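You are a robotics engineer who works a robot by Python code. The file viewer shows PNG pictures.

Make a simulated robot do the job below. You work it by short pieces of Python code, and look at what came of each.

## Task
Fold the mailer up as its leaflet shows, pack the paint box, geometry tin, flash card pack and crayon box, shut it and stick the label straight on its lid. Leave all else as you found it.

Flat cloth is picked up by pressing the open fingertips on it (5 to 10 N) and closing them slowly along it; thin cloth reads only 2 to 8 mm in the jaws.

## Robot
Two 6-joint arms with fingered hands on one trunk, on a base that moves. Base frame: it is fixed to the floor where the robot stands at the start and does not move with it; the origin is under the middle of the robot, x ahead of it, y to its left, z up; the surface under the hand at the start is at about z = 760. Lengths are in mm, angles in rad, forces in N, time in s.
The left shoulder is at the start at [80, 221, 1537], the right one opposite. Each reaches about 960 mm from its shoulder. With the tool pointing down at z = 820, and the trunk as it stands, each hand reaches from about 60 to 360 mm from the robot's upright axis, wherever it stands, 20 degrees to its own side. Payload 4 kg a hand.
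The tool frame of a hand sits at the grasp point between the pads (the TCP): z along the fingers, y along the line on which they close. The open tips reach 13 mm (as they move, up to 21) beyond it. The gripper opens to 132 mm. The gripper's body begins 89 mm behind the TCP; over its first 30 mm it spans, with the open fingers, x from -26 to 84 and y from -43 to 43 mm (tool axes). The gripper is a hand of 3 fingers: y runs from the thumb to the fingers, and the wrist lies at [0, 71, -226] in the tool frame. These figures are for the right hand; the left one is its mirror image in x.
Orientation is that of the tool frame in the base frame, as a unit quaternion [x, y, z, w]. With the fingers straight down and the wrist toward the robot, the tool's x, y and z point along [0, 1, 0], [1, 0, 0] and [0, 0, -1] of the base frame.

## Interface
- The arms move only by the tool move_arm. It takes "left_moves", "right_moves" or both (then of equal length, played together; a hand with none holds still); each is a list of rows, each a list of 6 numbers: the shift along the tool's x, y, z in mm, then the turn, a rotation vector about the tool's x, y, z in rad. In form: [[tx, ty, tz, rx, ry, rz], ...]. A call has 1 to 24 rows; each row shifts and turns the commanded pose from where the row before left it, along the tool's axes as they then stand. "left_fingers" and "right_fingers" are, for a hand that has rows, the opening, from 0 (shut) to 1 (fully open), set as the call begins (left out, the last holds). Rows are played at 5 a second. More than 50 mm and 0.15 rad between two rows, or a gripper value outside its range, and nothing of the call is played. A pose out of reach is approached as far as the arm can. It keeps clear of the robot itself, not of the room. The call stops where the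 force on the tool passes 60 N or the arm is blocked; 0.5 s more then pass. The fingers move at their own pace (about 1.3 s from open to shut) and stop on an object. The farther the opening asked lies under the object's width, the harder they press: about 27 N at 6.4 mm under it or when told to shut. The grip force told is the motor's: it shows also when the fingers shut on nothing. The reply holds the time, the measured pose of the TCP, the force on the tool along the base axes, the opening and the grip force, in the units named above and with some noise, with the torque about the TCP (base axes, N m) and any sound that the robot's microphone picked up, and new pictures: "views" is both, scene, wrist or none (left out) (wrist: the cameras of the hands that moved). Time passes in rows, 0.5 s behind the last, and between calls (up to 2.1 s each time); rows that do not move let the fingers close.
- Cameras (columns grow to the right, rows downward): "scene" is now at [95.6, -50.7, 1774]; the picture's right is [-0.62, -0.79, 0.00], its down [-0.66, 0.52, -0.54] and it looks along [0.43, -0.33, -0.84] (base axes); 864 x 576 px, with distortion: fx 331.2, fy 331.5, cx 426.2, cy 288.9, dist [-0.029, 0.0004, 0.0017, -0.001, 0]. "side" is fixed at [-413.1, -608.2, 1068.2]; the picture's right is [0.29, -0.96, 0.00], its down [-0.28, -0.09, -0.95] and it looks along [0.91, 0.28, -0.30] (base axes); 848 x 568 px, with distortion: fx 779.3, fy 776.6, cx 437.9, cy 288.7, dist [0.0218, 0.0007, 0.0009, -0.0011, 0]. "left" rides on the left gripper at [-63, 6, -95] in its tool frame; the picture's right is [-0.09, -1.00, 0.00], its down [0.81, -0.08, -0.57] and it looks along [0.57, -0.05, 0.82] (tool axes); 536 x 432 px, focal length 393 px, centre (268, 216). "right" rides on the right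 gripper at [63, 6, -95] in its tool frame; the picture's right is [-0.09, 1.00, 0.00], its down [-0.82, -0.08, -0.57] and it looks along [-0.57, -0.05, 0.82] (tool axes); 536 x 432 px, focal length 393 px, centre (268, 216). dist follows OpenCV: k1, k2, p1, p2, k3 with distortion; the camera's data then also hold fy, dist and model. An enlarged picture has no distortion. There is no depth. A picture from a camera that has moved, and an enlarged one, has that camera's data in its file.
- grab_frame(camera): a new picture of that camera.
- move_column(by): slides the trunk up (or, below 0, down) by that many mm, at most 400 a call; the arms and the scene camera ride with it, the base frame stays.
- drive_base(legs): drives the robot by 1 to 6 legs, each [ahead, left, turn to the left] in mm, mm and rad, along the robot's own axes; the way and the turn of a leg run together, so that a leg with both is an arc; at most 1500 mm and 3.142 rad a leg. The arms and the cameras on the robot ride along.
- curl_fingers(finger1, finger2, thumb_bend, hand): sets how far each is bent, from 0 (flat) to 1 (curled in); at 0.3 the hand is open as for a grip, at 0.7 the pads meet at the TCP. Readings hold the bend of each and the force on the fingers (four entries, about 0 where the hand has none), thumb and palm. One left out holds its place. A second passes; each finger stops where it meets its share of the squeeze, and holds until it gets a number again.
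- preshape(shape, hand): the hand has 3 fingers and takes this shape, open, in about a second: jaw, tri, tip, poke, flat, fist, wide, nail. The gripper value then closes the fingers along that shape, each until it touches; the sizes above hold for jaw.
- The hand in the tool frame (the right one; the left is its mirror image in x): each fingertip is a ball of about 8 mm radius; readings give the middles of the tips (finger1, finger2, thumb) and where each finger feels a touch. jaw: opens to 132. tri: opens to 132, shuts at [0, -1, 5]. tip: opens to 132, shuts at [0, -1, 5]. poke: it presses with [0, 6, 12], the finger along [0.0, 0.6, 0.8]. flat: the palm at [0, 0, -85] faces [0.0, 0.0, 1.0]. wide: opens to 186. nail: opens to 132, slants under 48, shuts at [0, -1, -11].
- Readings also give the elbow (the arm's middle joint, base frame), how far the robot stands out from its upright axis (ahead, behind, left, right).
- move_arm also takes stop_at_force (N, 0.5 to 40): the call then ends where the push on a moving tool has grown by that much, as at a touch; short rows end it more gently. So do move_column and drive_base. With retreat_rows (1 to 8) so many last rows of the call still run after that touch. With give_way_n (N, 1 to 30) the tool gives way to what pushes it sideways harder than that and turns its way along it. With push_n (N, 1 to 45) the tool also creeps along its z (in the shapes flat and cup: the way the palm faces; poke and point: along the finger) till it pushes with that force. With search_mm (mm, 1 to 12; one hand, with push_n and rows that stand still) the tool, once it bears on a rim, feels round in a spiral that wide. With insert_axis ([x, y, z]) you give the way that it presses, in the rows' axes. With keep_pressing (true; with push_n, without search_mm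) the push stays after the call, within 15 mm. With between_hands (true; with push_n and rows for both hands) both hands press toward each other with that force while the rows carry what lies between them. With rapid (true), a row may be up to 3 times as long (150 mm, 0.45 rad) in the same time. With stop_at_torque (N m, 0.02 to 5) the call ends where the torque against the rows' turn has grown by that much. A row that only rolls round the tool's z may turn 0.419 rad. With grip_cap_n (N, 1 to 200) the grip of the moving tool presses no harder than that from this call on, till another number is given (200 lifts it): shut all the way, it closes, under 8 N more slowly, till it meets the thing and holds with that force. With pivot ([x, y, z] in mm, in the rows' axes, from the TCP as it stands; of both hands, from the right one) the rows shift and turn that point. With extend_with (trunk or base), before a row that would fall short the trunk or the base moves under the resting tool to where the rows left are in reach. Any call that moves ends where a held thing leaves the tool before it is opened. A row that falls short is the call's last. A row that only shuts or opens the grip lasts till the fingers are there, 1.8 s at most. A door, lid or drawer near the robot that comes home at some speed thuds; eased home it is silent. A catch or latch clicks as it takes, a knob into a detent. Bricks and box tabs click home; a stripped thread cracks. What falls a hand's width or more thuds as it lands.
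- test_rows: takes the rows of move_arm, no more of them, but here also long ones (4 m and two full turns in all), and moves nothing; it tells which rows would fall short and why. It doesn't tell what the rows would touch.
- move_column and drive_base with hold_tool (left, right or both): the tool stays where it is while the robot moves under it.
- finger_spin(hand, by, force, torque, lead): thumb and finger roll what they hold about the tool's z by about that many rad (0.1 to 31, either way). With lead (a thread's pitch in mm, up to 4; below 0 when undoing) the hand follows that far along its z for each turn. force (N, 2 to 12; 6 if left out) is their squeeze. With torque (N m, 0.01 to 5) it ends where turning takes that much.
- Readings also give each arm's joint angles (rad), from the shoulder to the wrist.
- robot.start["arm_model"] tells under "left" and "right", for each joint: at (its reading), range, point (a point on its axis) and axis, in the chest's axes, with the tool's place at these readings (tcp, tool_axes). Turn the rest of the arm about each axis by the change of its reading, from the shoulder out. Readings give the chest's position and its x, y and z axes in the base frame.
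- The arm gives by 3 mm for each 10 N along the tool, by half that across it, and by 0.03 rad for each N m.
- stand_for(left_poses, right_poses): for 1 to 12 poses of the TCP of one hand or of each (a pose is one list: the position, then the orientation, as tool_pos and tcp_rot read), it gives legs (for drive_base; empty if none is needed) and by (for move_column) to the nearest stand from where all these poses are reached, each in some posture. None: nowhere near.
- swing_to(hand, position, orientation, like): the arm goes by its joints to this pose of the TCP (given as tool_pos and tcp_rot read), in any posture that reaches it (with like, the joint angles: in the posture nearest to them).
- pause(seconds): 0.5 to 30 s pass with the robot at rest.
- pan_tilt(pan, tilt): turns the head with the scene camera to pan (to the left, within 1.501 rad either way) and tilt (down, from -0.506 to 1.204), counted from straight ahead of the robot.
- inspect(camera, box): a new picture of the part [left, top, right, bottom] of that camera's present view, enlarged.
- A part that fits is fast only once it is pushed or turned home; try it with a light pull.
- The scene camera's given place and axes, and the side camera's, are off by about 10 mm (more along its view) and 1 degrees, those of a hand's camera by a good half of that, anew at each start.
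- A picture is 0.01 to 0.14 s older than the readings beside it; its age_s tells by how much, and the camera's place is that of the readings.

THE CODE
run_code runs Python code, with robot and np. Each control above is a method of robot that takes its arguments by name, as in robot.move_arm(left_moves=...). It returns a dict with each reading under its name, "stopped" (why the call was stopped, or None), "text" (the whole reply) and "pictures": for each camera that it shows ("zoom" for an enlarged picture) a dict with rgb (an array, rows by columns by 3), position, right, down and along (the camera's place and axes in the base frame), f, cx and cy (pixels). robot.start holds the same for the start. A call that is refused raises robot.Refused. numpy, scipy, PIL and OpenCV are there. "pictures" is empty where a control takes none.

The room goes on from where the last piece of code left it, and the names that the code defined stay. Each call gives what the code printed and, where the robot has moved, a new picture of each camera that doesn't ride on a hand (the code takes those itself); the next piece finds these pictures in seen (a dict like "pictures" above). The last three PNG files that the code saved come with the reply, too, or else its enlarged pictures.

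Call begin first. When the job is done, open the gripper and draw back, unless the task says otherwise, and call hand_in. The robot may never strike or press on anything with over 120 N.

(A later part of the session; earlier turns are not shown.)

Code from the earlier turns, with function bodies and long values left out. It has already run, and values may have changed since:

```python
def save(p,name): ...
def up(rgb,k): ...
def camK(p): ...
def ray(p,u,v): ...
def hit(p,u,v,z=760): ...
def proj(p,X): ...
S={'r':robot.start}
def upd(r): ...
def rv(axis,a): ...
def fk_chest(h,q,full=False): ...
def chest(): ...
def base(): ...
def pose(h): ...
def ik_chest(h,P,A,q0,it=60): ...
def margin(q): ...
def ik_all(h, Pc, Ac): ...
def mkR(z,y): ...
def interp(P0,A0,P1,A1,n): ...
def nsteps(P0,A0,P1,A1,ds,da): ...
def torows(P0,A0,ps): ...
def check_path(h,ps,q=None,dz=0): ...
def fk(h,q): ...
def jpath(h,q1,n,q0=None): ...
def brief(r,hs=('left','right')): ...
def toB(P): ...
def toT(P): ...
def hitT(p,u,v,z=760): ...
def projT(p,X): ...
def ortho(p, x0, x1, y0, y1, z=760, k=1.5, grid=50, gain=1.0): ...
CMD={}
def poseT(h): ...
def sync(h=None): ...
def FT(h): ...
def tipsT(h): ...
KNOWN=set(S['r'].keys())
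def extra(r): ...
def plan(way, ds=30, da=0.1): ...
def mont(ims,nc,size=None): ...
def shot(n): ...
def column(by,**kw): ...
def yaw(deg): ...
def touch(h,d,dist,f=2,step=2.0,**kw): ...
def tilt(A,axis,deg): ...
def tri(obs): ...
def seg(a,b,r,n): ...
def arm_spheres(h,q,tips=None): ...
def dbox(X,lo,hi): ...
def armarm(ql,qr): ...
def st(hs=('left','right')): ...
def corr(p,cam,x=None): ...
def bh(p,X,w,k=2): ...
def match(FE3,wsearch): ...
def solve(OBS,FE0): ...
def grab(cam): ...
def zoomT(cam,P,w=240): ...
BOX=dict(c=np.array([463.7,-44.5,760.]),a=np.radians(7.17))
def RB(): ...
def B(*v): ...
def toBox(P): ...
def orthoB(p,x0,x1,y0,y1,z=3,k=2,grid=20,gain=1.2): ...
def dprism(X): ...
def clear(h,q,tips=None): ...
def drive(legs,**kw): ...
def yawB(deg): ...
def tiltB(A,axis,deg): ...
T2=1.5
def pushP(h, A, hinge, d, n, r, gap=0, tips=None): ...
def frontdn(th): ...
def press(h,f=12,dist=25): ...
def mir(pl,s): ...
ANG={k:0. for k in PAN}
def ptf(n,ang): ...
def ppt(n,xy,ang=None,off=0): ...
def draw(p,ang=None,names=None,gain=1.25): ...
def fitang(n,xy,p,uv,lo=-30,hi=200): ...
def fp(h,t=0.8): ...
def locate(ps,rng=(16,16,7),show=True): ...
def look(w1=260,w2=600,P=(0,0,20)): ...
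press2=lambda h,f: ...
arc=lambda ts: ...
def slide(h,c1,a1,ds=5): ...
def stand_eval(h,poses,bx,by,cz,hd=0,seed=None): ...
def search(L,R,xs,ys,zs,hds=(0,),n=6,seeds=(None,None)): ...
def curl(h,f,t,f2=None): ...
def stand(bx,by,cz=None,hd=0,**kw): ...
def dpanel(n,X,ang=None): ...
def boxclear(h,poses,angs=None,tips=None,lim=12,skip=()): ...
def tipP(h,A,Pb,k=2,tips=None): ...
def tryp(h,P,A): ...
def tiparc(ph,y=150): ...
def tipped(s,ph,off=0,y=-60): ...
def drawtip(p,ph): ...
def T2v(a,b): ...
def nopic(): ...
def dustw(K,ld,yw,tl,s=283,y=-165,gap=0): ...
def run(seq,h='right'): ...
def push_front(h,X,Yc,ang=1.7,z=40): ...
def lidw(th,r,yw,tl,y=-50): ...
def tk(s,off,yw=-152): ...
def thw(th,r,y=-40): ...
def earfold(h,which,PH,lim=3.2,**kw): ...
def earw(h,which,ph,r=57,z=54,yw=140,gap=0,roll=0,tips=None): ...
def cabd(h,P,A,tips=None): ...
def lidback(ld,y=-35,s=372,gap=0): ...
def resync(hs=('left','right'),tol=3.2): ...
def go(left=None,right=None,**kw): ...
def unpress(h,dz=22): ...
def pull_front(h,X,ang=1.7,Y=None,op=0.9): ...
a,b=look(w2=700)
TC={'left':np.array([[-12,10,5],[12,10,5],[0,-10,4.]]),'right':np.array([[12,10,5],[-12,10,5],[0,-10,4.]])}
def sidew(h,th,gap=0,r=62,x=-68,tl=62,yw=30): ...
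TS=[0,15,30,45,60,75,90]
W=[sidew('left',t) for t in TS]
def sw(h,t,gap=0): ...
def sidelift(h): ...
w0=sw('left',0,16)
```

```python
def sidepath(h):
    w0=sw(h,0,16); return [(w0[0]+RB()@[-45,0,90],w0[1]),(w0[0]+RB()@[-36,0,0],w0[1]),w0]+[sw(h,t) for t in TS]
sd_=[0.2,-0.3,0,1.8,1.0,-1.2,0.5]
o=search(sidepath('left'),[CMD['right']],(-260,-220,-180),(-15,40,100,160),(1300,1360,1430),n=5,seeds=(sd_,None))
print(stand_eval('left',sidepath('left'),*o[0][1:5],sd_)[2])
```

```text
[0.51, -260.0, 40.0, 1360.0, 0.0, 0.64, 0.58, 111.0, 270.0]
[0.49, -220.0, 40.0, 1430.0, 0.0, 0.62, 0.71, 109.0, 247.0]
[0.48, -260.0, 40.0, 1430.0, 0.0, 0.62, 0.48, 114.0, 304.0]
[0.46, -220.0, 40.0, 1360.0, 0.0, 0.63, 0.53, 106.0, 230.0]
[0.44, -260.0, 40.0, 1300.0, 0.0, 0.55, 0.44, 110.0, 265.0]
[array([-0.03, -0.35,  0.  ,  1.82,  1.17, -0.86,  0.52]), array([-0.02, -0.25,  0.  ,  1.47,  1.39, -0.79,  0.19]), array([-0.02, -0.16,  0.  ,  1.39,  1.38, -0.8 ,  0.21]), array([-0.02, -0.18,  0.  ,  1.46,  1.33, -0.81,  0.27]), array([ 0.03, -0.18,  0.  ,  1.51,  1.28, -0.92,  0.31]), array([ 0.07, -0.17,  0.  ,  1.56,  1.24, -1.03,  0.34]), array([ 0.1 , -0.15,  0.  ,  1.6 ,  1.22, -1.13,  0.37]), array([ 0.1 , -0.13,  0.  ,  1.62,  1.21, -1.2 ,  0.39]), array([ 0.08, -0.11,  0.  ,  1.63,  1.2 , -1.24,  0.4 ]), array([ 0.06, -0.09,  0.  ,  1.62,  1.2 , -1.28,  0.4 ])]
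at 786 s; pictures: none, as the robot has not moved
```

```python
unpress('right'); stand(-240,30,1400,hold_tool='both')
go(right=[(B(-8,-22,28),yawB(-92))],ds=10,quiet=True); press('right',24)
a,b=look(w2=700); locate([a,b],(6,6,3))
ok=sidelift('left')
a=zoomT('scene',B(0,100,60),200)
save(draw(a,dict(SL=88),['SL','TL','IL','F']),'a.png')
```

```text
base [-241.1   31. ] -0.002
  !! time_s: 796.1 []
t=802 | r P=[373.4, -36.3, 777.0] d=[-0.8, 0.3, 11.0] F=[-5.2, -2.1, 22.3] op=95.6 ff=[5.9, 7.6, 9.3] m=0.65
box moved [ 2.1  0.3 -0.7] score 0.306 now [381.1 -14.4] 1.0
0 [0.9, 0.0, 0.1]; 10 [1.5, 0.0, 0.0]; 20 [0.1, 0.0, 3.9]; 32 [0.0, 0.0, 3.6]; 45 [0.0, 0.1, 4.0]; 58 [0.1, 0.1, 3.0]; 70 [0.0, 0.1, 2.1]; 80 [0.0, 0.0, 2.0]; 87 [0.1, 0.0, 1.8]; F=[-0.6, 1.4, 0.5] ff=[0.0, 0.0, 1.7]
at 820 s; pictures: scene, side, a.png
```

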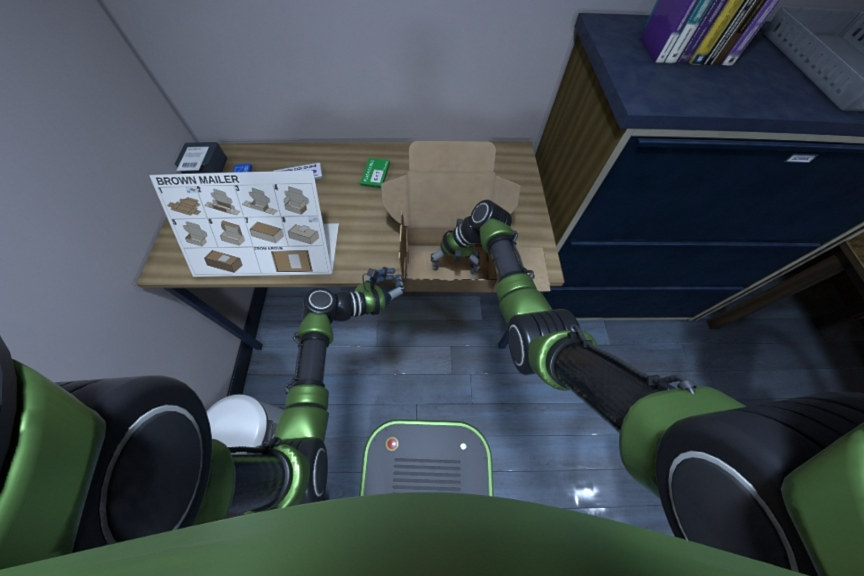

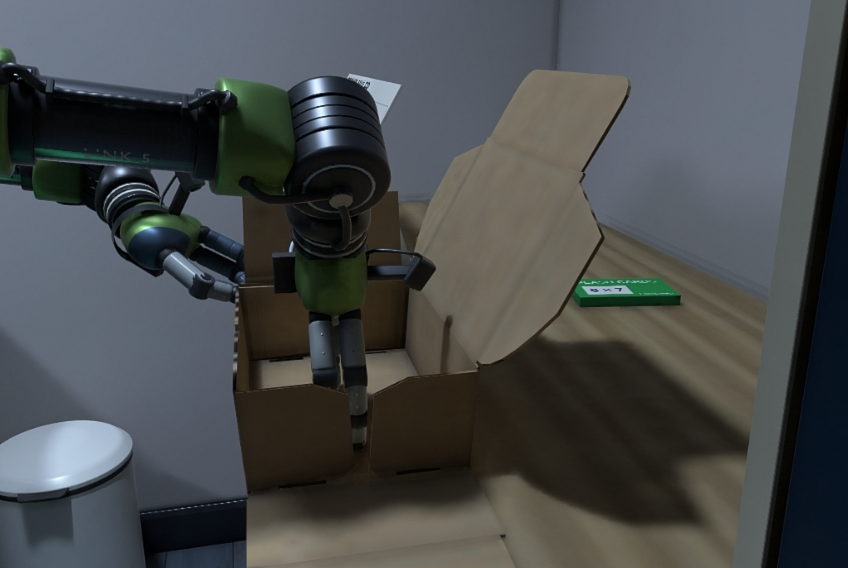

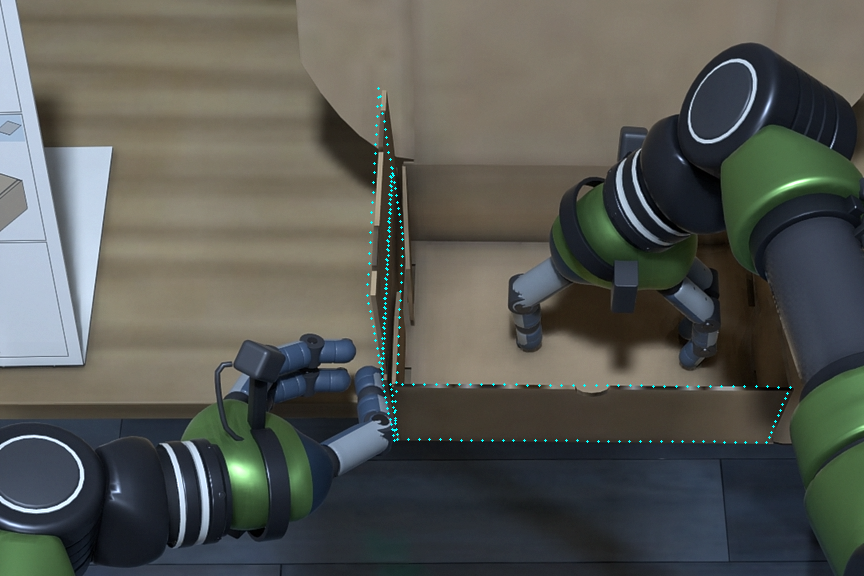

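```python
def siderelease(h):
    go(**{h:[sw(h,t) for t in (75,60,45,36)]},ds=10,quiet=True)
    go(**{h:[CMD[h][0]+RB()@[-55,0,0]]},ds=12,quiet=True)
siderelease('left'); ANG['SL']=48
i1=zoomT('scene',B(0,100,60),200)
unpress('right')
go(right=[B(-8,-22,130),(B(-120,-170,130),yawB(-100))],left=[(B(-150,150,130),tiltB(yawB(100),[0,1,0],-25)),(B(-100,80,140),yawB(92))],right_fingers=0.03,left_fingers=0.72,quiet=True)
stand(-240,-60,hold_tool='both')
go(left=[B(-8,22,130),B(-8,22,30)],ds=20,quiet=True); press('left',24)
a,b=look(w2=700); locate([a,b],(6,6,3))
ok=sidelift('right')
i2=zoomT('scene',B(0,-100,60),200)
if ok: siderelease('right'); ANG['SR']=48
i3=zoomT('side',B(0,-150,70),500)
save(mont([draw(i1,None,['SL','TL','IL']),draw(i2,dict(SR=88),['SR','TR','IR']),draw(i3,None,['SR','TR','IR'])],3,(540,360)),'a.png')
```

```text
base [-239.6  -59.8] -0.005
  !! time_s: 838.0 []
t=844 | l P=[374.1, 6.2, 777.2] d=[-0.4, -1.3, 10.0] F=[-3.6, 0.6, 21.9] op=92.6 ff=[2.6, 10.5, 8.8] m=0.67
box moved [ 0.5 -0.2  0. ] score 0.316 now [381.7 -14.6] 1.0
0 [0.9, 0.1, 0.0]; 10 [1.3, 0.1, 0.0]; 20 [0.0, 0.0, 4.2]; 32 [0.1, 0.0, 4.6]; 45 [0.0, 0.1, 3.1]; 58 [0.1, 0.0, 3.2]; 70 [0.1, 0.0, 2.1]; 80 [0.0, 0.0, 1.9]; 87 [0.0, 0.0, 4.3]; F=[-1.2, -5.5, -1.4] ff=[0.1, 0.0, 5.5]
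at 865 s; pictures: scene, side, a.png
```

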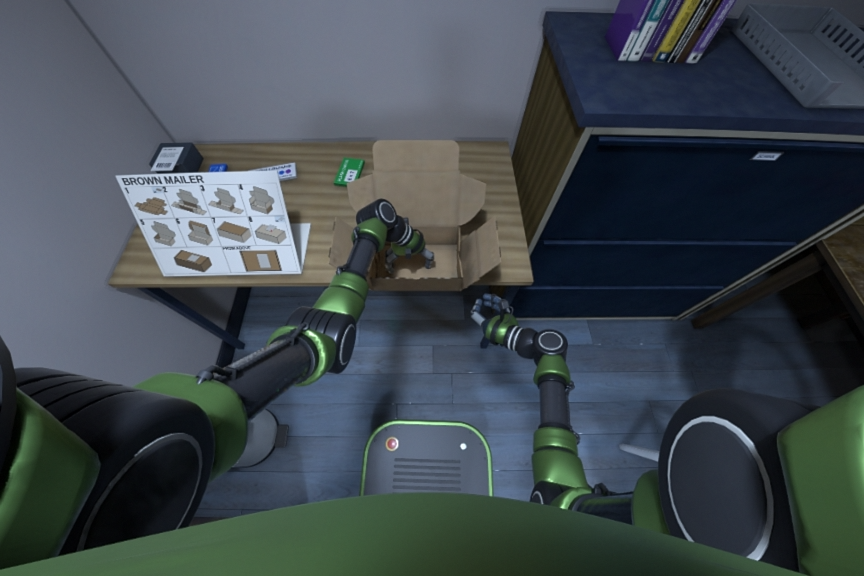

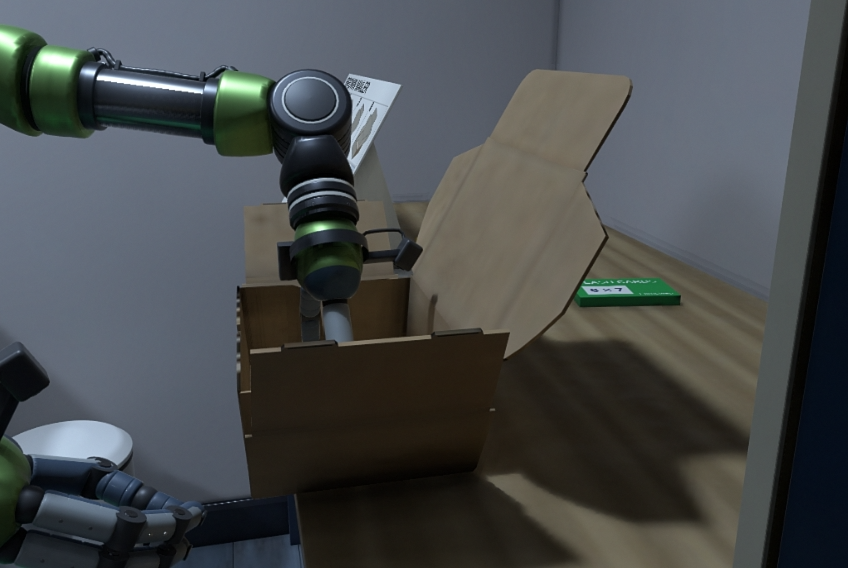

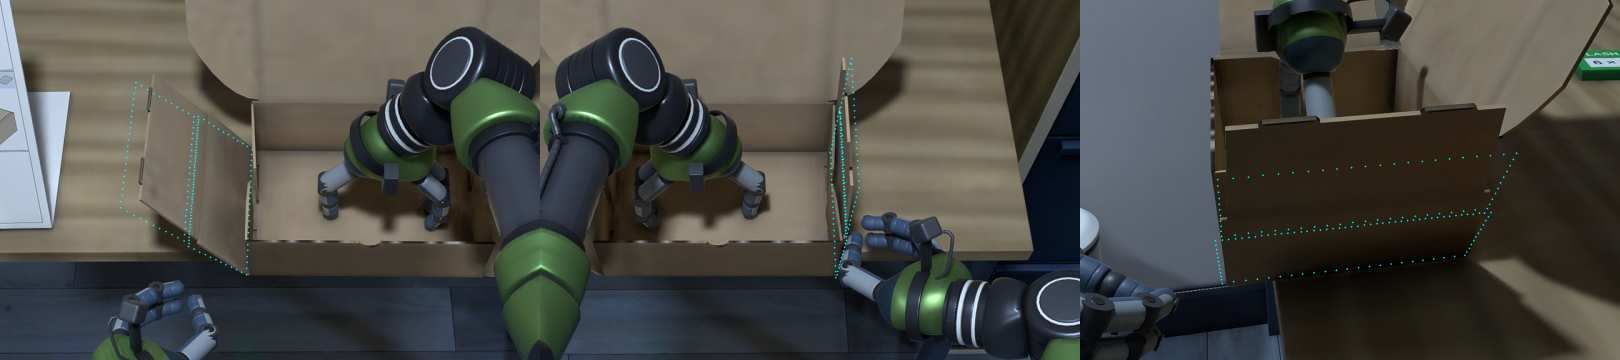

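```python
ANG.update(SL=54,SR=58)
unpress('left'); go(left=[(B(-8,54,30),yawB(92))],left_fingers=0.55,ds=8,quiet=True); press('left',26)
def jawtips(h,op):
    y=8+66.3*op; s=1 if h=='right' else -1
    return np.array([[s*12,y,5],[-s*12,y,5],[0,-y-1,4.]])
def rollw(h,Sd,psi,r=66,op=None,zf=None,roll=8,x=-4,gap=0,fy=138.3):
    s=1 if h=='left' else -1; n='L' if s>0 else 'R'
    a=dict(ANG); a.update({'S'+n:Sd,'T'+n:psi/2,'I'+n:psi/2})
    th=ppt('I'+n,(x,s*(219+r)),a,off=-10-gap)
    if zf is not None:
        f=np.array([x,s*fy,zf]); d=f-th; roll=np.degrees(np.arctan2(-d[2],s*d[1])); op=(np.linalg.norm(d)-17)/132.6
    A=tiltB(yawB(s*90),[1,0,0],-s*roll)
    return (tipP(h,A,th,tips=jawtips(h,op)),A),op,a,roll
EARLY=[(56,0),(66,3),(76,8),(86,14),(90,25),(90,38),(90,50),(90,62),(90,74),(90,84)]
LATE=[(92,72),(100,70),(108,66),(116,62),(124,58),(132,52),(140,46),(148,40),(156,35),(164,31),(171,28),(176,26)]
def rollcheck(h):
    for Sd,psi in EARLY[::3]:
        w,op,a,ro=rollw(h,Sd,psi,op=0.8); boxclear(h,[w],[a],tips=jawtips(h,op),lim=4)
    for psi,zf in LATE[::2]:
        w,op,a,ro=rollw(h,90,psi,zf=zf); print(psi,round(op,2),round(ro),toBox(w[0]).round(),end=' '); boxclear(h,[w],[a],tips=jawtips(h,op),lim=4)
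    return [rollw(h,Sd,psi,op=0.8)[0] for Sd,psi in EARLY]+[rollw(h,90,psi,zf=zf)[0] for psi,zf in LATE]
Wr=rollcheck('right')
o=search([CMD['left']],Wr,(-240,-180,-120),(-60,-120),(1400,1460),n=4)
```

```text
!! time_s: 870.5 []
t=877 | l P=[373.2, 39.2, 776.3] d=[0.4, 1.4, 10.5] F=[-5.1, 1.7, 25.4] op=73.1 ff=[4.5, 10.9, 9.9] m=0.63
right near box: {'th:IR': (-2, 0)}
right near box: {'th:IR': (-2, 0)}
right near box: {'th:IR': (-2, 0)}
right near box: {'th:IR': (-1, 0)}
92 0.51 18 [  -4. -100.   89.] right near box: {'f1:SR': (-2, 0), 'f2:SR': (-2, 0), 'th:IR': (-1, 0)}
108 0.49 9 [ -4. -99.  76.] right near box: {'f1:SR': (-2, 0), 'f2:SR': (-2, 0), 'f1:TR': (-1, 0), 'f2:TR': (-1, 0), 'f1:IR': (4, 0), 'f2:IR': (4, 0), 'th:IR': (-1, 0)}
124 0.44 1 [  -4. -101.   63.] right near box: {'f1:SR': (-3, 0), 'f2:SR': (-3, 0), 'f1:TR': (-2, 0), 'f2:TR': (-2, 0), 'th:IR': (-1, 0)}
140 0.37 -2 [  -4. -106.   49.] right near box: {'f1:SR': (-4, 0), 'f2:SR': (-4, 0), 'f1:TR': (-2, 0), 'f2:TR': (-2, 0), 'f1:IR': (1, 0), 'f2:IR': (1, 0), 'th:IR': (-1, 0)}
156 0.27 -5 [  -4. -112.   37.] right near box: {'f1:SR': (-4, 0), 'f2:SR': (-4, 0), 'f1:TR': (-3, 0), 'f2:TR': (-3, 0), 'f1:IR': (3, 0), 'f2:IR': (3, 0), 'th:IR': (-1, 0)}
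171 0.15 -9 [  -4. -120.   29.] right near box: {'f1:SR': (-4, 0), 'f2:SR': (-4, 0), 'f1:TR': (2, 0), 'f2:TR': (2, 0), 'th:IR': (-1, 0)}
[0.31, -240.0, -120.0, 1460.0, 0.0, 0.56, 0.31, 293.0, 256.0]
[0.3, -240.0, -60.0, 1460.0, 0.0, 0.52, 0.3, 288.0, 260.0]
[0.29, -180.0, -120.0, 1460.0, 0.0, 0.66, 0.29, 218.0, 201.0]
[0.25, -240.0, -120.0, 1400.0, 0.0, 0.58, 0.25, 261.0, 253.0]
at 877 s; pictures: scene, side
```

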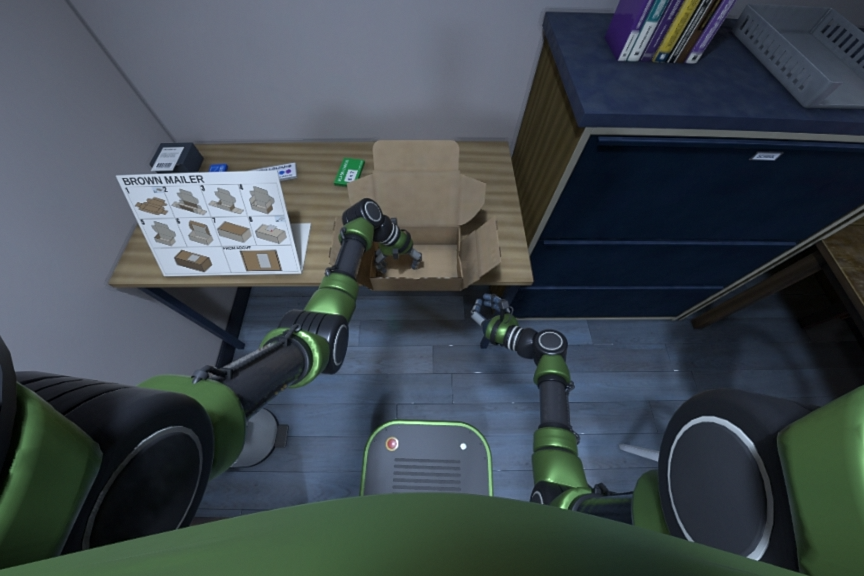

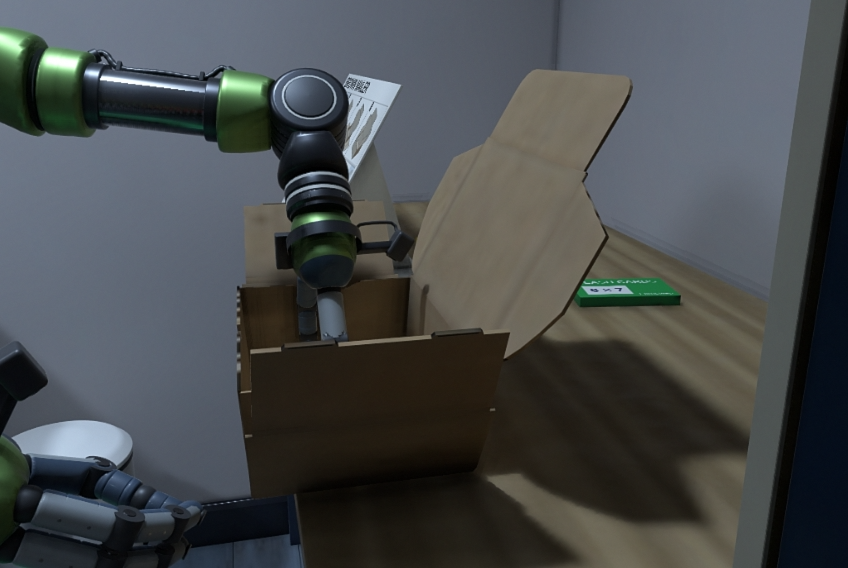

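```python
def fsum(h): f=S['r'][h+'_finger forces']; return [f[0],f[1],f[4]]
def roll_early(h,S0):
    s=1 if h=='left' else -1
    w,op,a,ro=rollw(h,S0-2,0,op=0.8,gap=12)
    go(**{h:[(B(-170,s*220,140),tiltB(yawB(s*95),[0,1,0],-25)),(w[0]+RB()@[-90,0,15],w[1])],h+'_fingers':0.8},quiet=True)
    go(**{h:[w]},ds=12,quiet=True); ims=[]
    for Sd,psi in EARLY:
        w,op,a,ro=rollw(h,Sd,psi,op=0.8); go(**{h:[w]},ds=6,quiet=True); print((Sd,psi),fsum(h),end='; ')
        if sum(fsum(h))>7: print('ABORT'); break
        if psi in (50,84):
            n='L' if s>0 else 'R'; ims+=[draw(grab(h),a,['S'+n,'T'+n,'I'+n],1.5),draw(zoomT('scene',B(0,s*100,90),130),a,['S'+n,'T'+n,'I'+n])]
    return ims
ims=roll_early('right',58)
save(mont(ims,2,(560,400)),'a.png')
```

```text
(56, 0) [0.0, 0.0, 0.1]; (66, 3) [0.1, 0.0, 0.2]; (76, 8) [0.0, 0.1, 0.4]; (86, 14) [0.0, 0.0, 0.6]; (90, 25) [0.0, 0.0, 1.4]; (90, 38) [0.0, 0.1, 2.0]; (90, 50) [0.0, 0.1, 2.0]; (90, 62) [0.1, 0.0, 1.8]; (90, 74) [0.0, 0.1, 1.7]; (90, 84) [0.0, 0.0, 1.4];
at 897 s; pictures: scene, side, a.png
```

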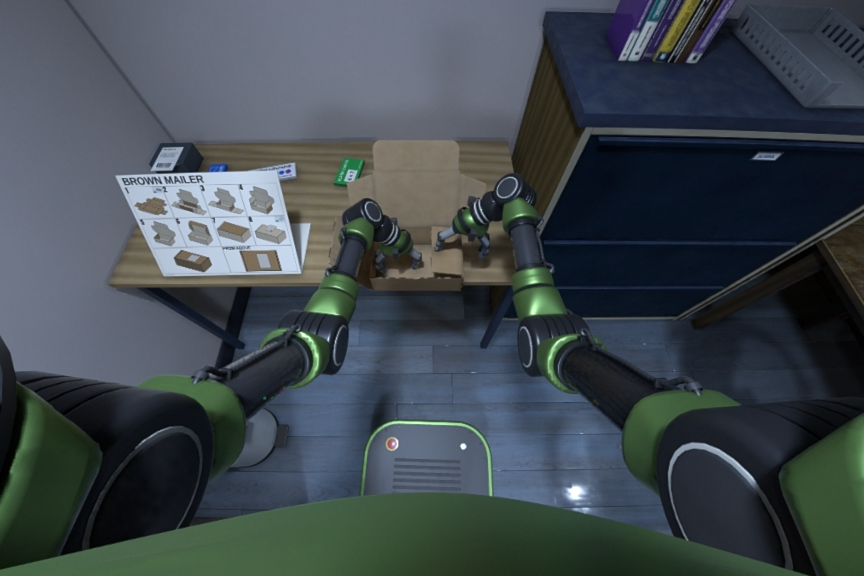

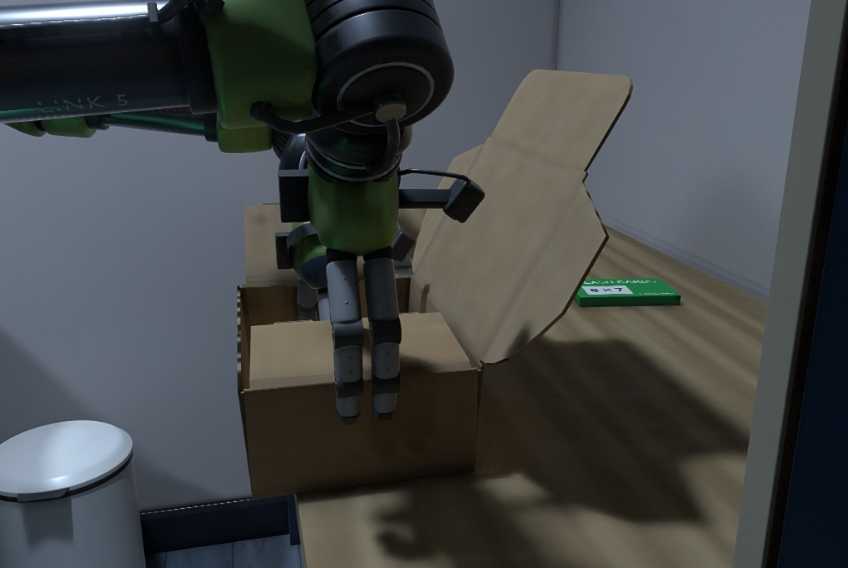

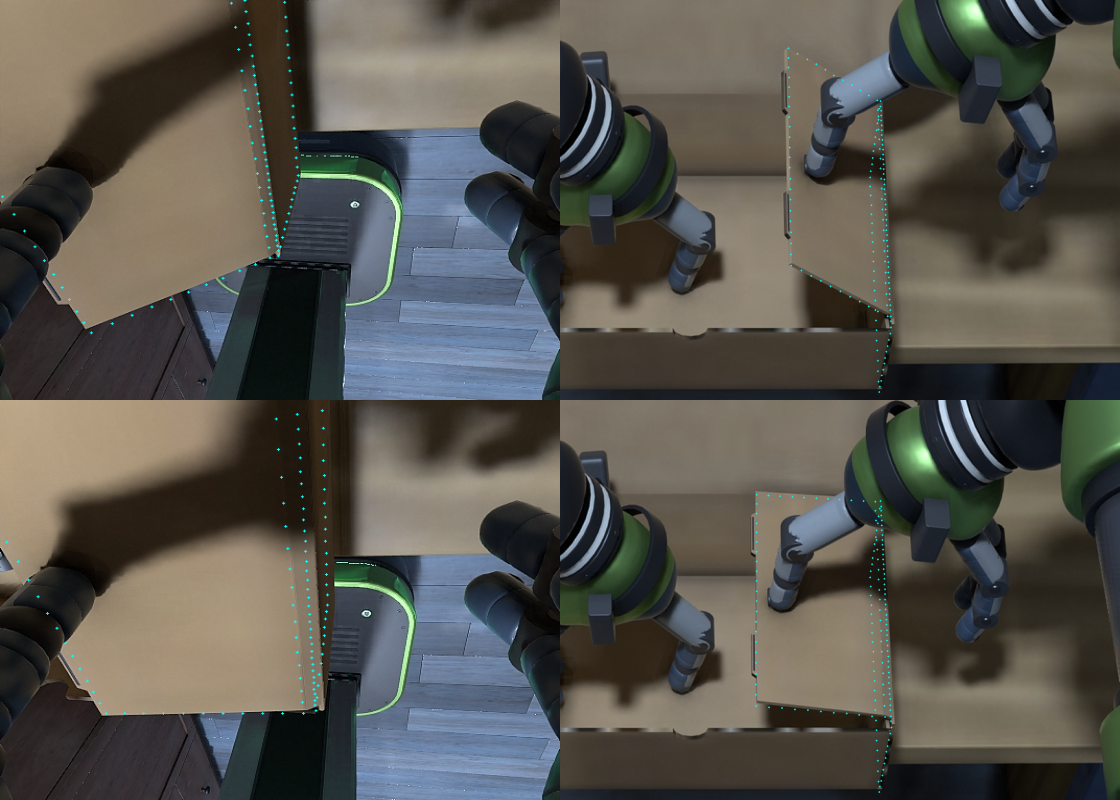

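```python
LATE=[(100,70),(108,66),(116,61),(124,56),(132,50),(140,43),(148,37),(156,31),(163,27),(169,24),(174,22)]
def roll_mid(h):
    w1,op1,a,ro=rollw(h,90,92,zf=72,fy=140)
    for k in (1,2,3):
        op=0.8+(op1-0.8)*k/3; w,_,_,_=rollw(h,90,84+8*k/3,op=op,roll=8+(ro-8)*k/3)
        go(**{h:[w],h+'_fingers':op},ds=6,quiet=True)
    print('mid',fsum(h))
def roll_late(h,steps,lim=14):
    for psi,zf in steps:
        w,op,a,ro=rollw(h,90,psi,zf=zf)
        go(**{h:[w]},ds=5,quiet=True); r=go(**{h:[None],h+'_fingers':float(op)},quiet=True,test=False)
        print(psi,fsum(h),end='; ')
        if max(fsum(h))>lim: print('ABORT'); break
    s=1 if h=='left' else -1; n='L' if s>0 else 'R'
    return [draw(grab(h),a,['S'+n,'T'+n,'I'+n],1.6),draw(zoomT('scene',B(0,s*100,60),130),a,['S'+n,'T'+n,'I'+n])]
roll_mid('right')
ims=roll_late('right',LATE[:6])
save(mont(ims,2,(600,430)),'a.png')
```

```text
mid [2.6, 2.8, 1.6]
100 [0.3, 0.4, 1.0]; 108 [0.2, 0.3, 1.2]; 116 [0.2, 0.2, 1.0]; 124 [0.3, 0.3, 1.1]; 132 [1.7, 1.8, 1.6]; 140 [2.2, 2.1, 2.2];
at 911 s; pictures: scene, side, a.png
```

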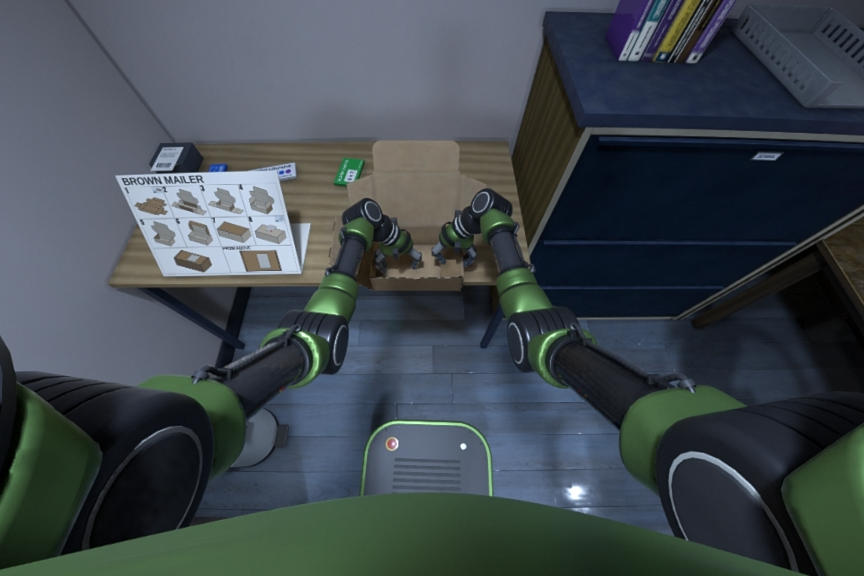

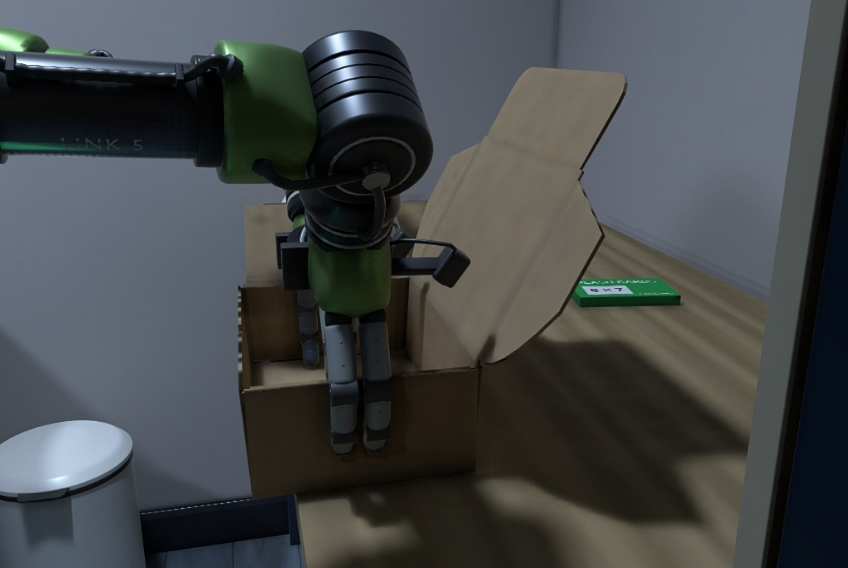

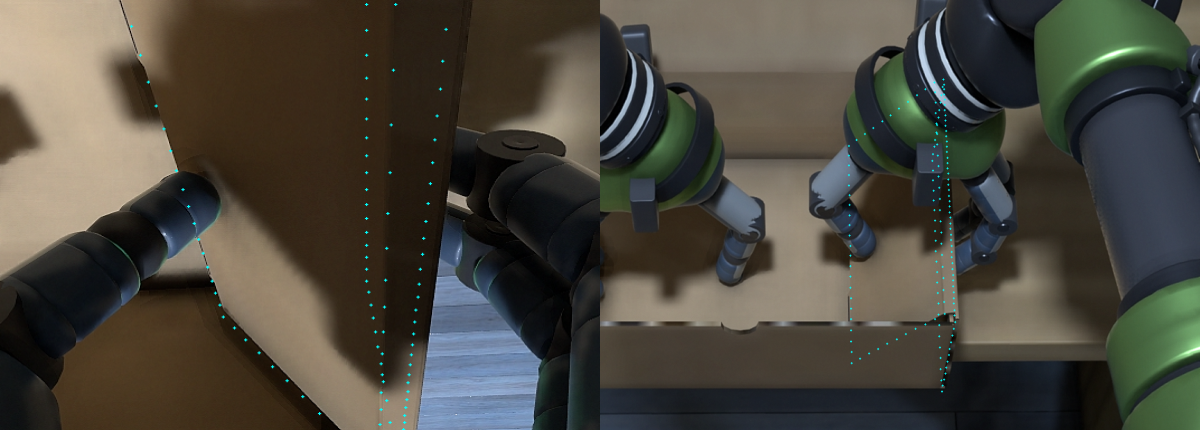

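```python
ims=roll_late('right',LATE[6:])
def roll_end(h):
    s=1 if h=='left' else -1
    go(**{h:[(B(-4,s*125.5,25),yawB(s*90))]},ds=4,quiet=True)
    for op in (0.075,0.045,0.0):
        r=go(**{h:[None,None],h+'_fingers':op},grip_cap_n=20,quiet=True,test=False); upd(robot.pause(seconds=0.5)); extra(S['r']); print(op,fsum(h),S['r'][h+'_opening'],FT(h).round(1))
roll_end('right')
ims+=[grab('right'),zoomT('scene',B(0,-100,60),130)]
save(mont(ims,2,(560,400)),'a.png')
```

```text
148 [2.9, 2.8, 2.3]; 156 [2.3, 2.3, 2.1]; 163 [3.6, 3.5, 4.8]; 169 [7.4, 7.3, 15.5]; ABORT
0.075 [5.3, 5.4, 16.3] 24.6 [-1.4  4.9  1.8]
0.045 [5.2, 5.3, 15.1] 24.2 [-0.2  4.7  2. ]
0.0 [5.1, 5.1, 14.5] 23.6 [-0.5  4.5  1.4]
at 925 s; pictures: scene, side, a.png
```

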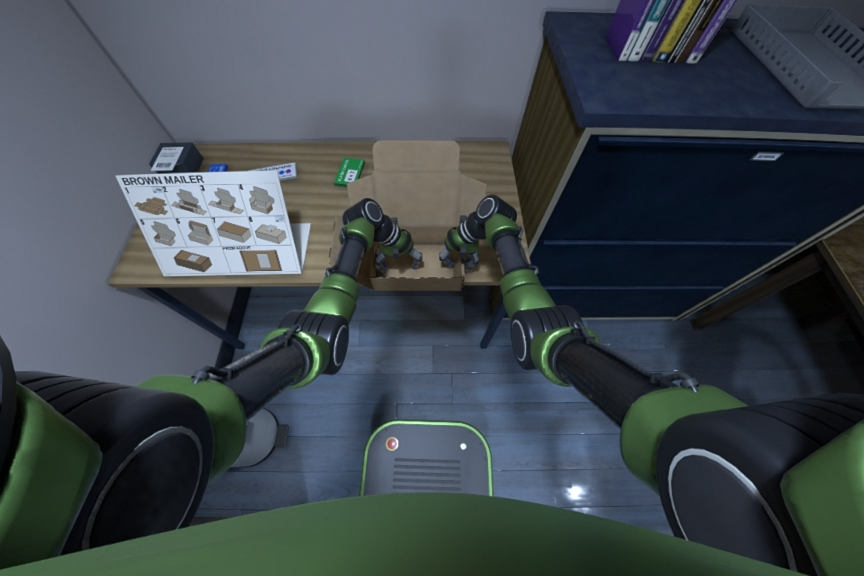

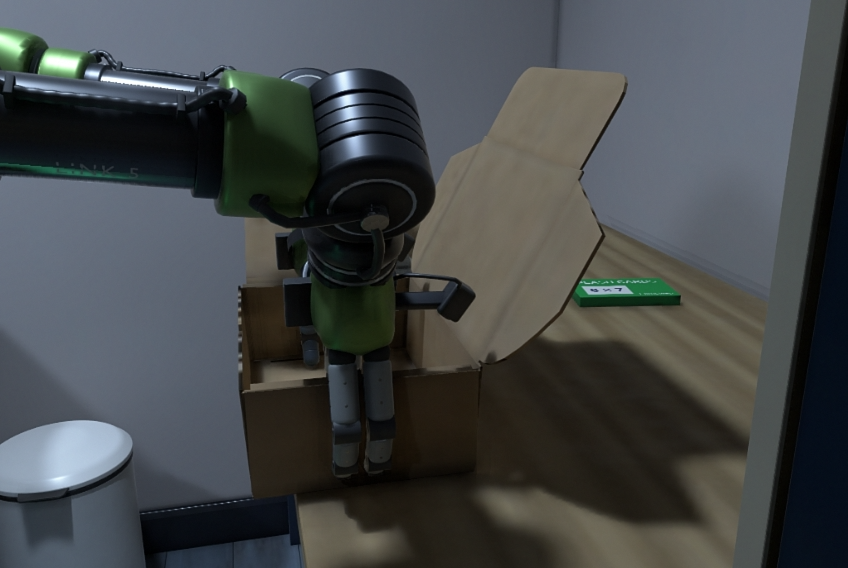

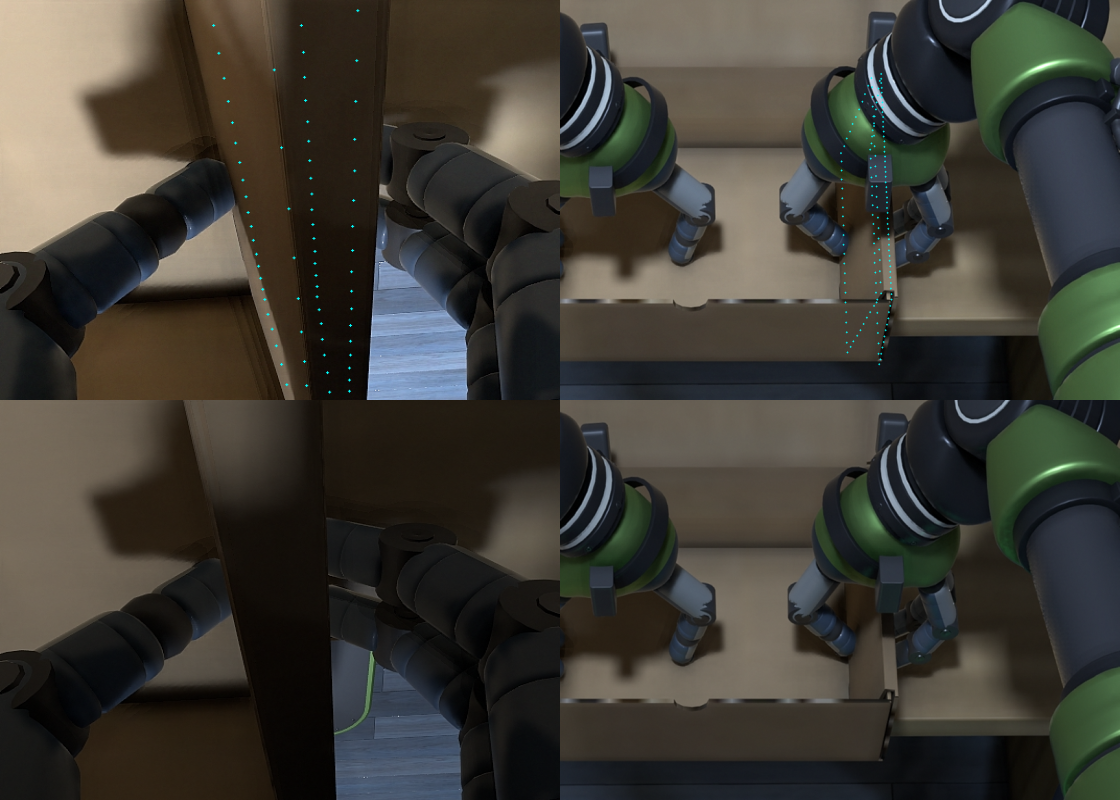

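```python
def br(p,g=1.8): return np.clip((p['rgb'] if isinstance(p,dict) else p)*g,0,255).astype(np.uint8)
st(); print(S['r']['right_grip_force'],toBox(tipsT('right')).round(1))
i1=zoomT('scene',B(-60,-120,50),72); i2=zoomT('side',B(-70,-128,75),142); i3=zoomT('right',B(-40,-108,5),200); i4=zoomT('side',B(70,-128,75),142)
save(mont([br(i1,1.6),br(i2,2),br(i3,2.5),br(i4,2)],2,(650,440)),'a.png')
```

```text
t=925 | l P=[374.9, 38.9, 777.9] d=[2.1, 1.1, 12.1] F=[-3.8, 0.2, 24.9] op=72.5 ff=[7.6, 9.5, 8.0] m=0.63 | r P=[379.1, -137.6, 784.6] d=[-0.8, 2.6, -0.4] F=[-0.5, 4.5, 1.4] op=23.6 ff=[5.1, 5.1, 14.5] m=0.61
19.7 [[   7.8 -138.1   21.9]
 [ -17.2 -137.3   21.4]
 [  -4.5 -106.1   23.2]]
at 925 s; pictures: a.png
```

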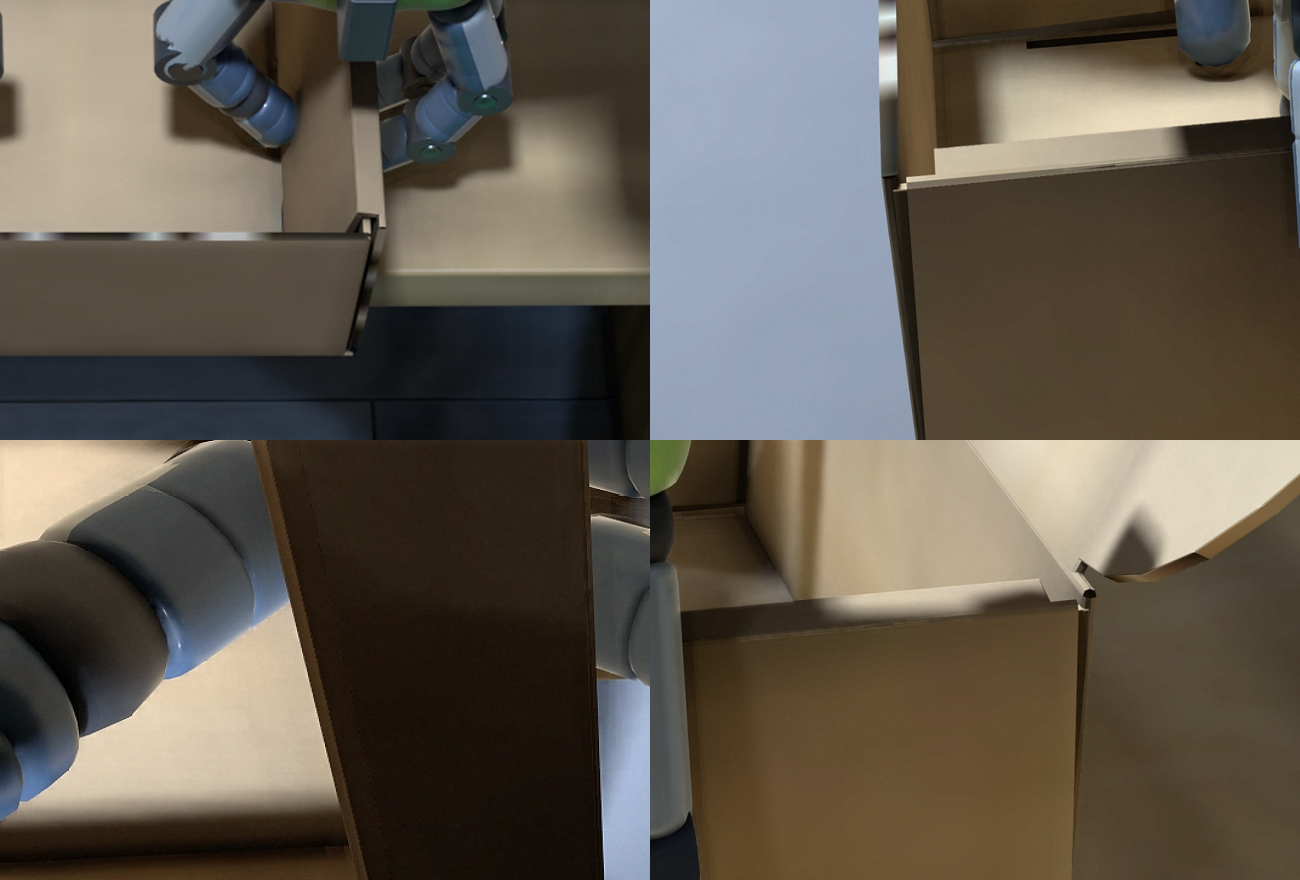

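```python
def sounds(r): return [l for l in r['text'].split('\n') if any(w in l.lower() for w in ('sound','click','thud','hear','microphone','crack'))]
for cap in (28,40):
    r=go(right=[None,None,None,None],right_fingers=0,grip_cap_n=cap,quiet=True,test=False); print(sounds(r))
    r=upd(robot.pause(seconds=1)); print(cap,sounds(r),fsum('right'),r['right_opening'],r['right_grip_force'],FT('right').round(1),toBox(tipsT('right'))[:,1].round(1))
nopic()
```

```text
[]
28 [] [10.3, 10.6, 17.8] 15.4 27.5 [ 0.1 -3.6  0.9] [-136.8 -138.2 -117.4]
[]
40 [] [11.1, 11.2, 18.7] 15.3 27.1 [-0.8 -4.   1.9] [-137.3 -137.2 -117.5]
at 929 s; pictures: scene, side, n.png
```

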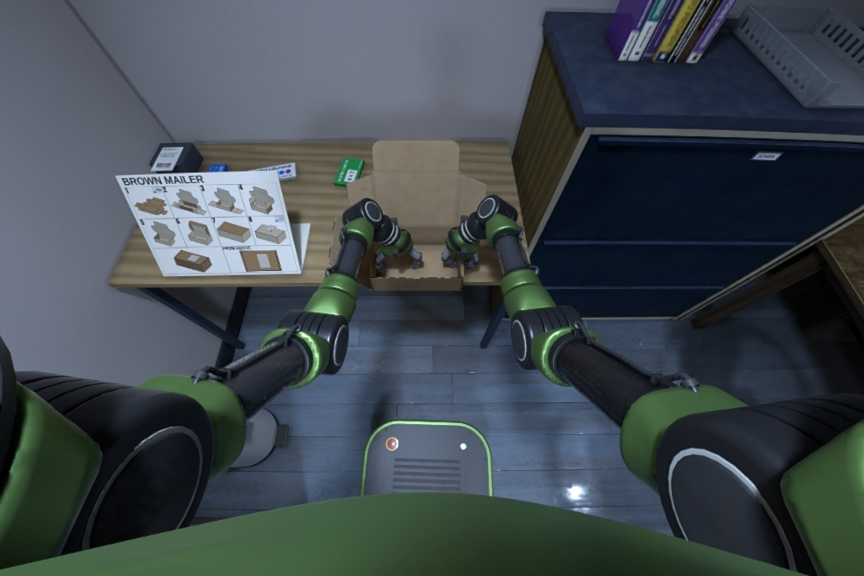

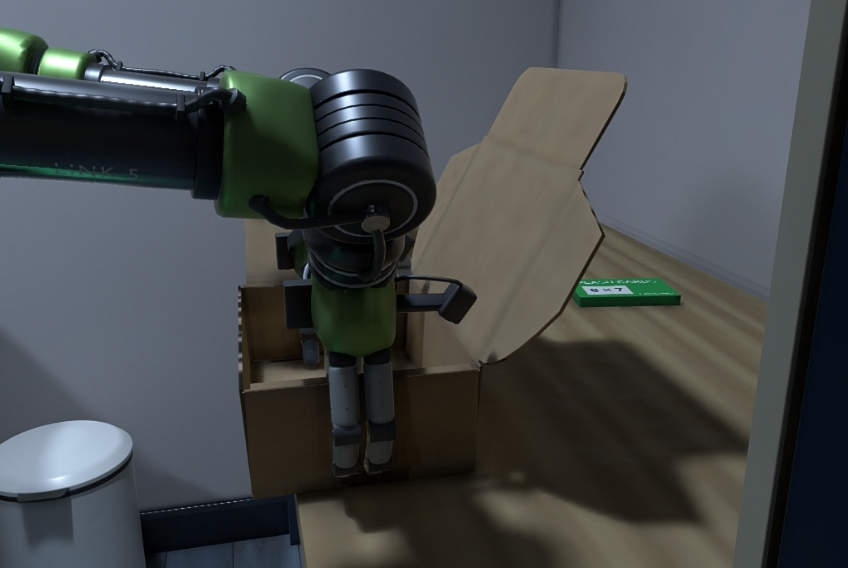

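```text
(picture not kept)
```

```python
LOG=[]
_upd=upd
def upd(r):
    new=[k for k in r if k not in KNOWN and 'allow' not in k and 'touch' not in k]
    if new: LOG.append({k:r[k] for k in new}); 
    for k in new:
        if 'sound' in k: print('[%s: %s]'%(k,r[k]))
    return _upd(r)
print([k for k in S['r'] if k not in KNOWN])
for op in (0.1,0.16,0.3):
    r=go(right=[None,None],right_fingers=op,quiet=True,test=False); print(op,fsum('right'),toBox(tipsT('right'))[:,1].round(1))
go(right=[B(-4,-125.5,125),(B(-60,-230,170),yawB(-100))],ds=15,quiet=True)
ANG.update(SR=90,TR=90,IR=90,eFR=90,eKR=90)
print(LOG[-1:])
i1=zoomT('scene',B(0,-110,40),110); i2=zoomT('side',B(0,-128,45),320)
save(mont([br(i1,1.4),br(i2,1.6)],2,(700,469)),'a.png')
```

```text
['left_mean force', 'left_touch', 'right_mean force', 'right_touch']
  !! heard: click, click
0.1 [0.9, 0.7, 0.2] [-139.4 -141.5 -114.2]
[resync right 3.0 mm 0.007]
0.16 [0.1, 0.1, 0.1] [-146.  -145.9 -109.1]
0.3 [0.1, 0.0, 0.0] [-156.1 -155.9  -99.1]
[{'left_mean force': [-0.82, 4.01, 25.0], 'right_mean force': [0.14, -0.05, -0.02]}]
at 938 s; pictures: scene, side, a.png
```

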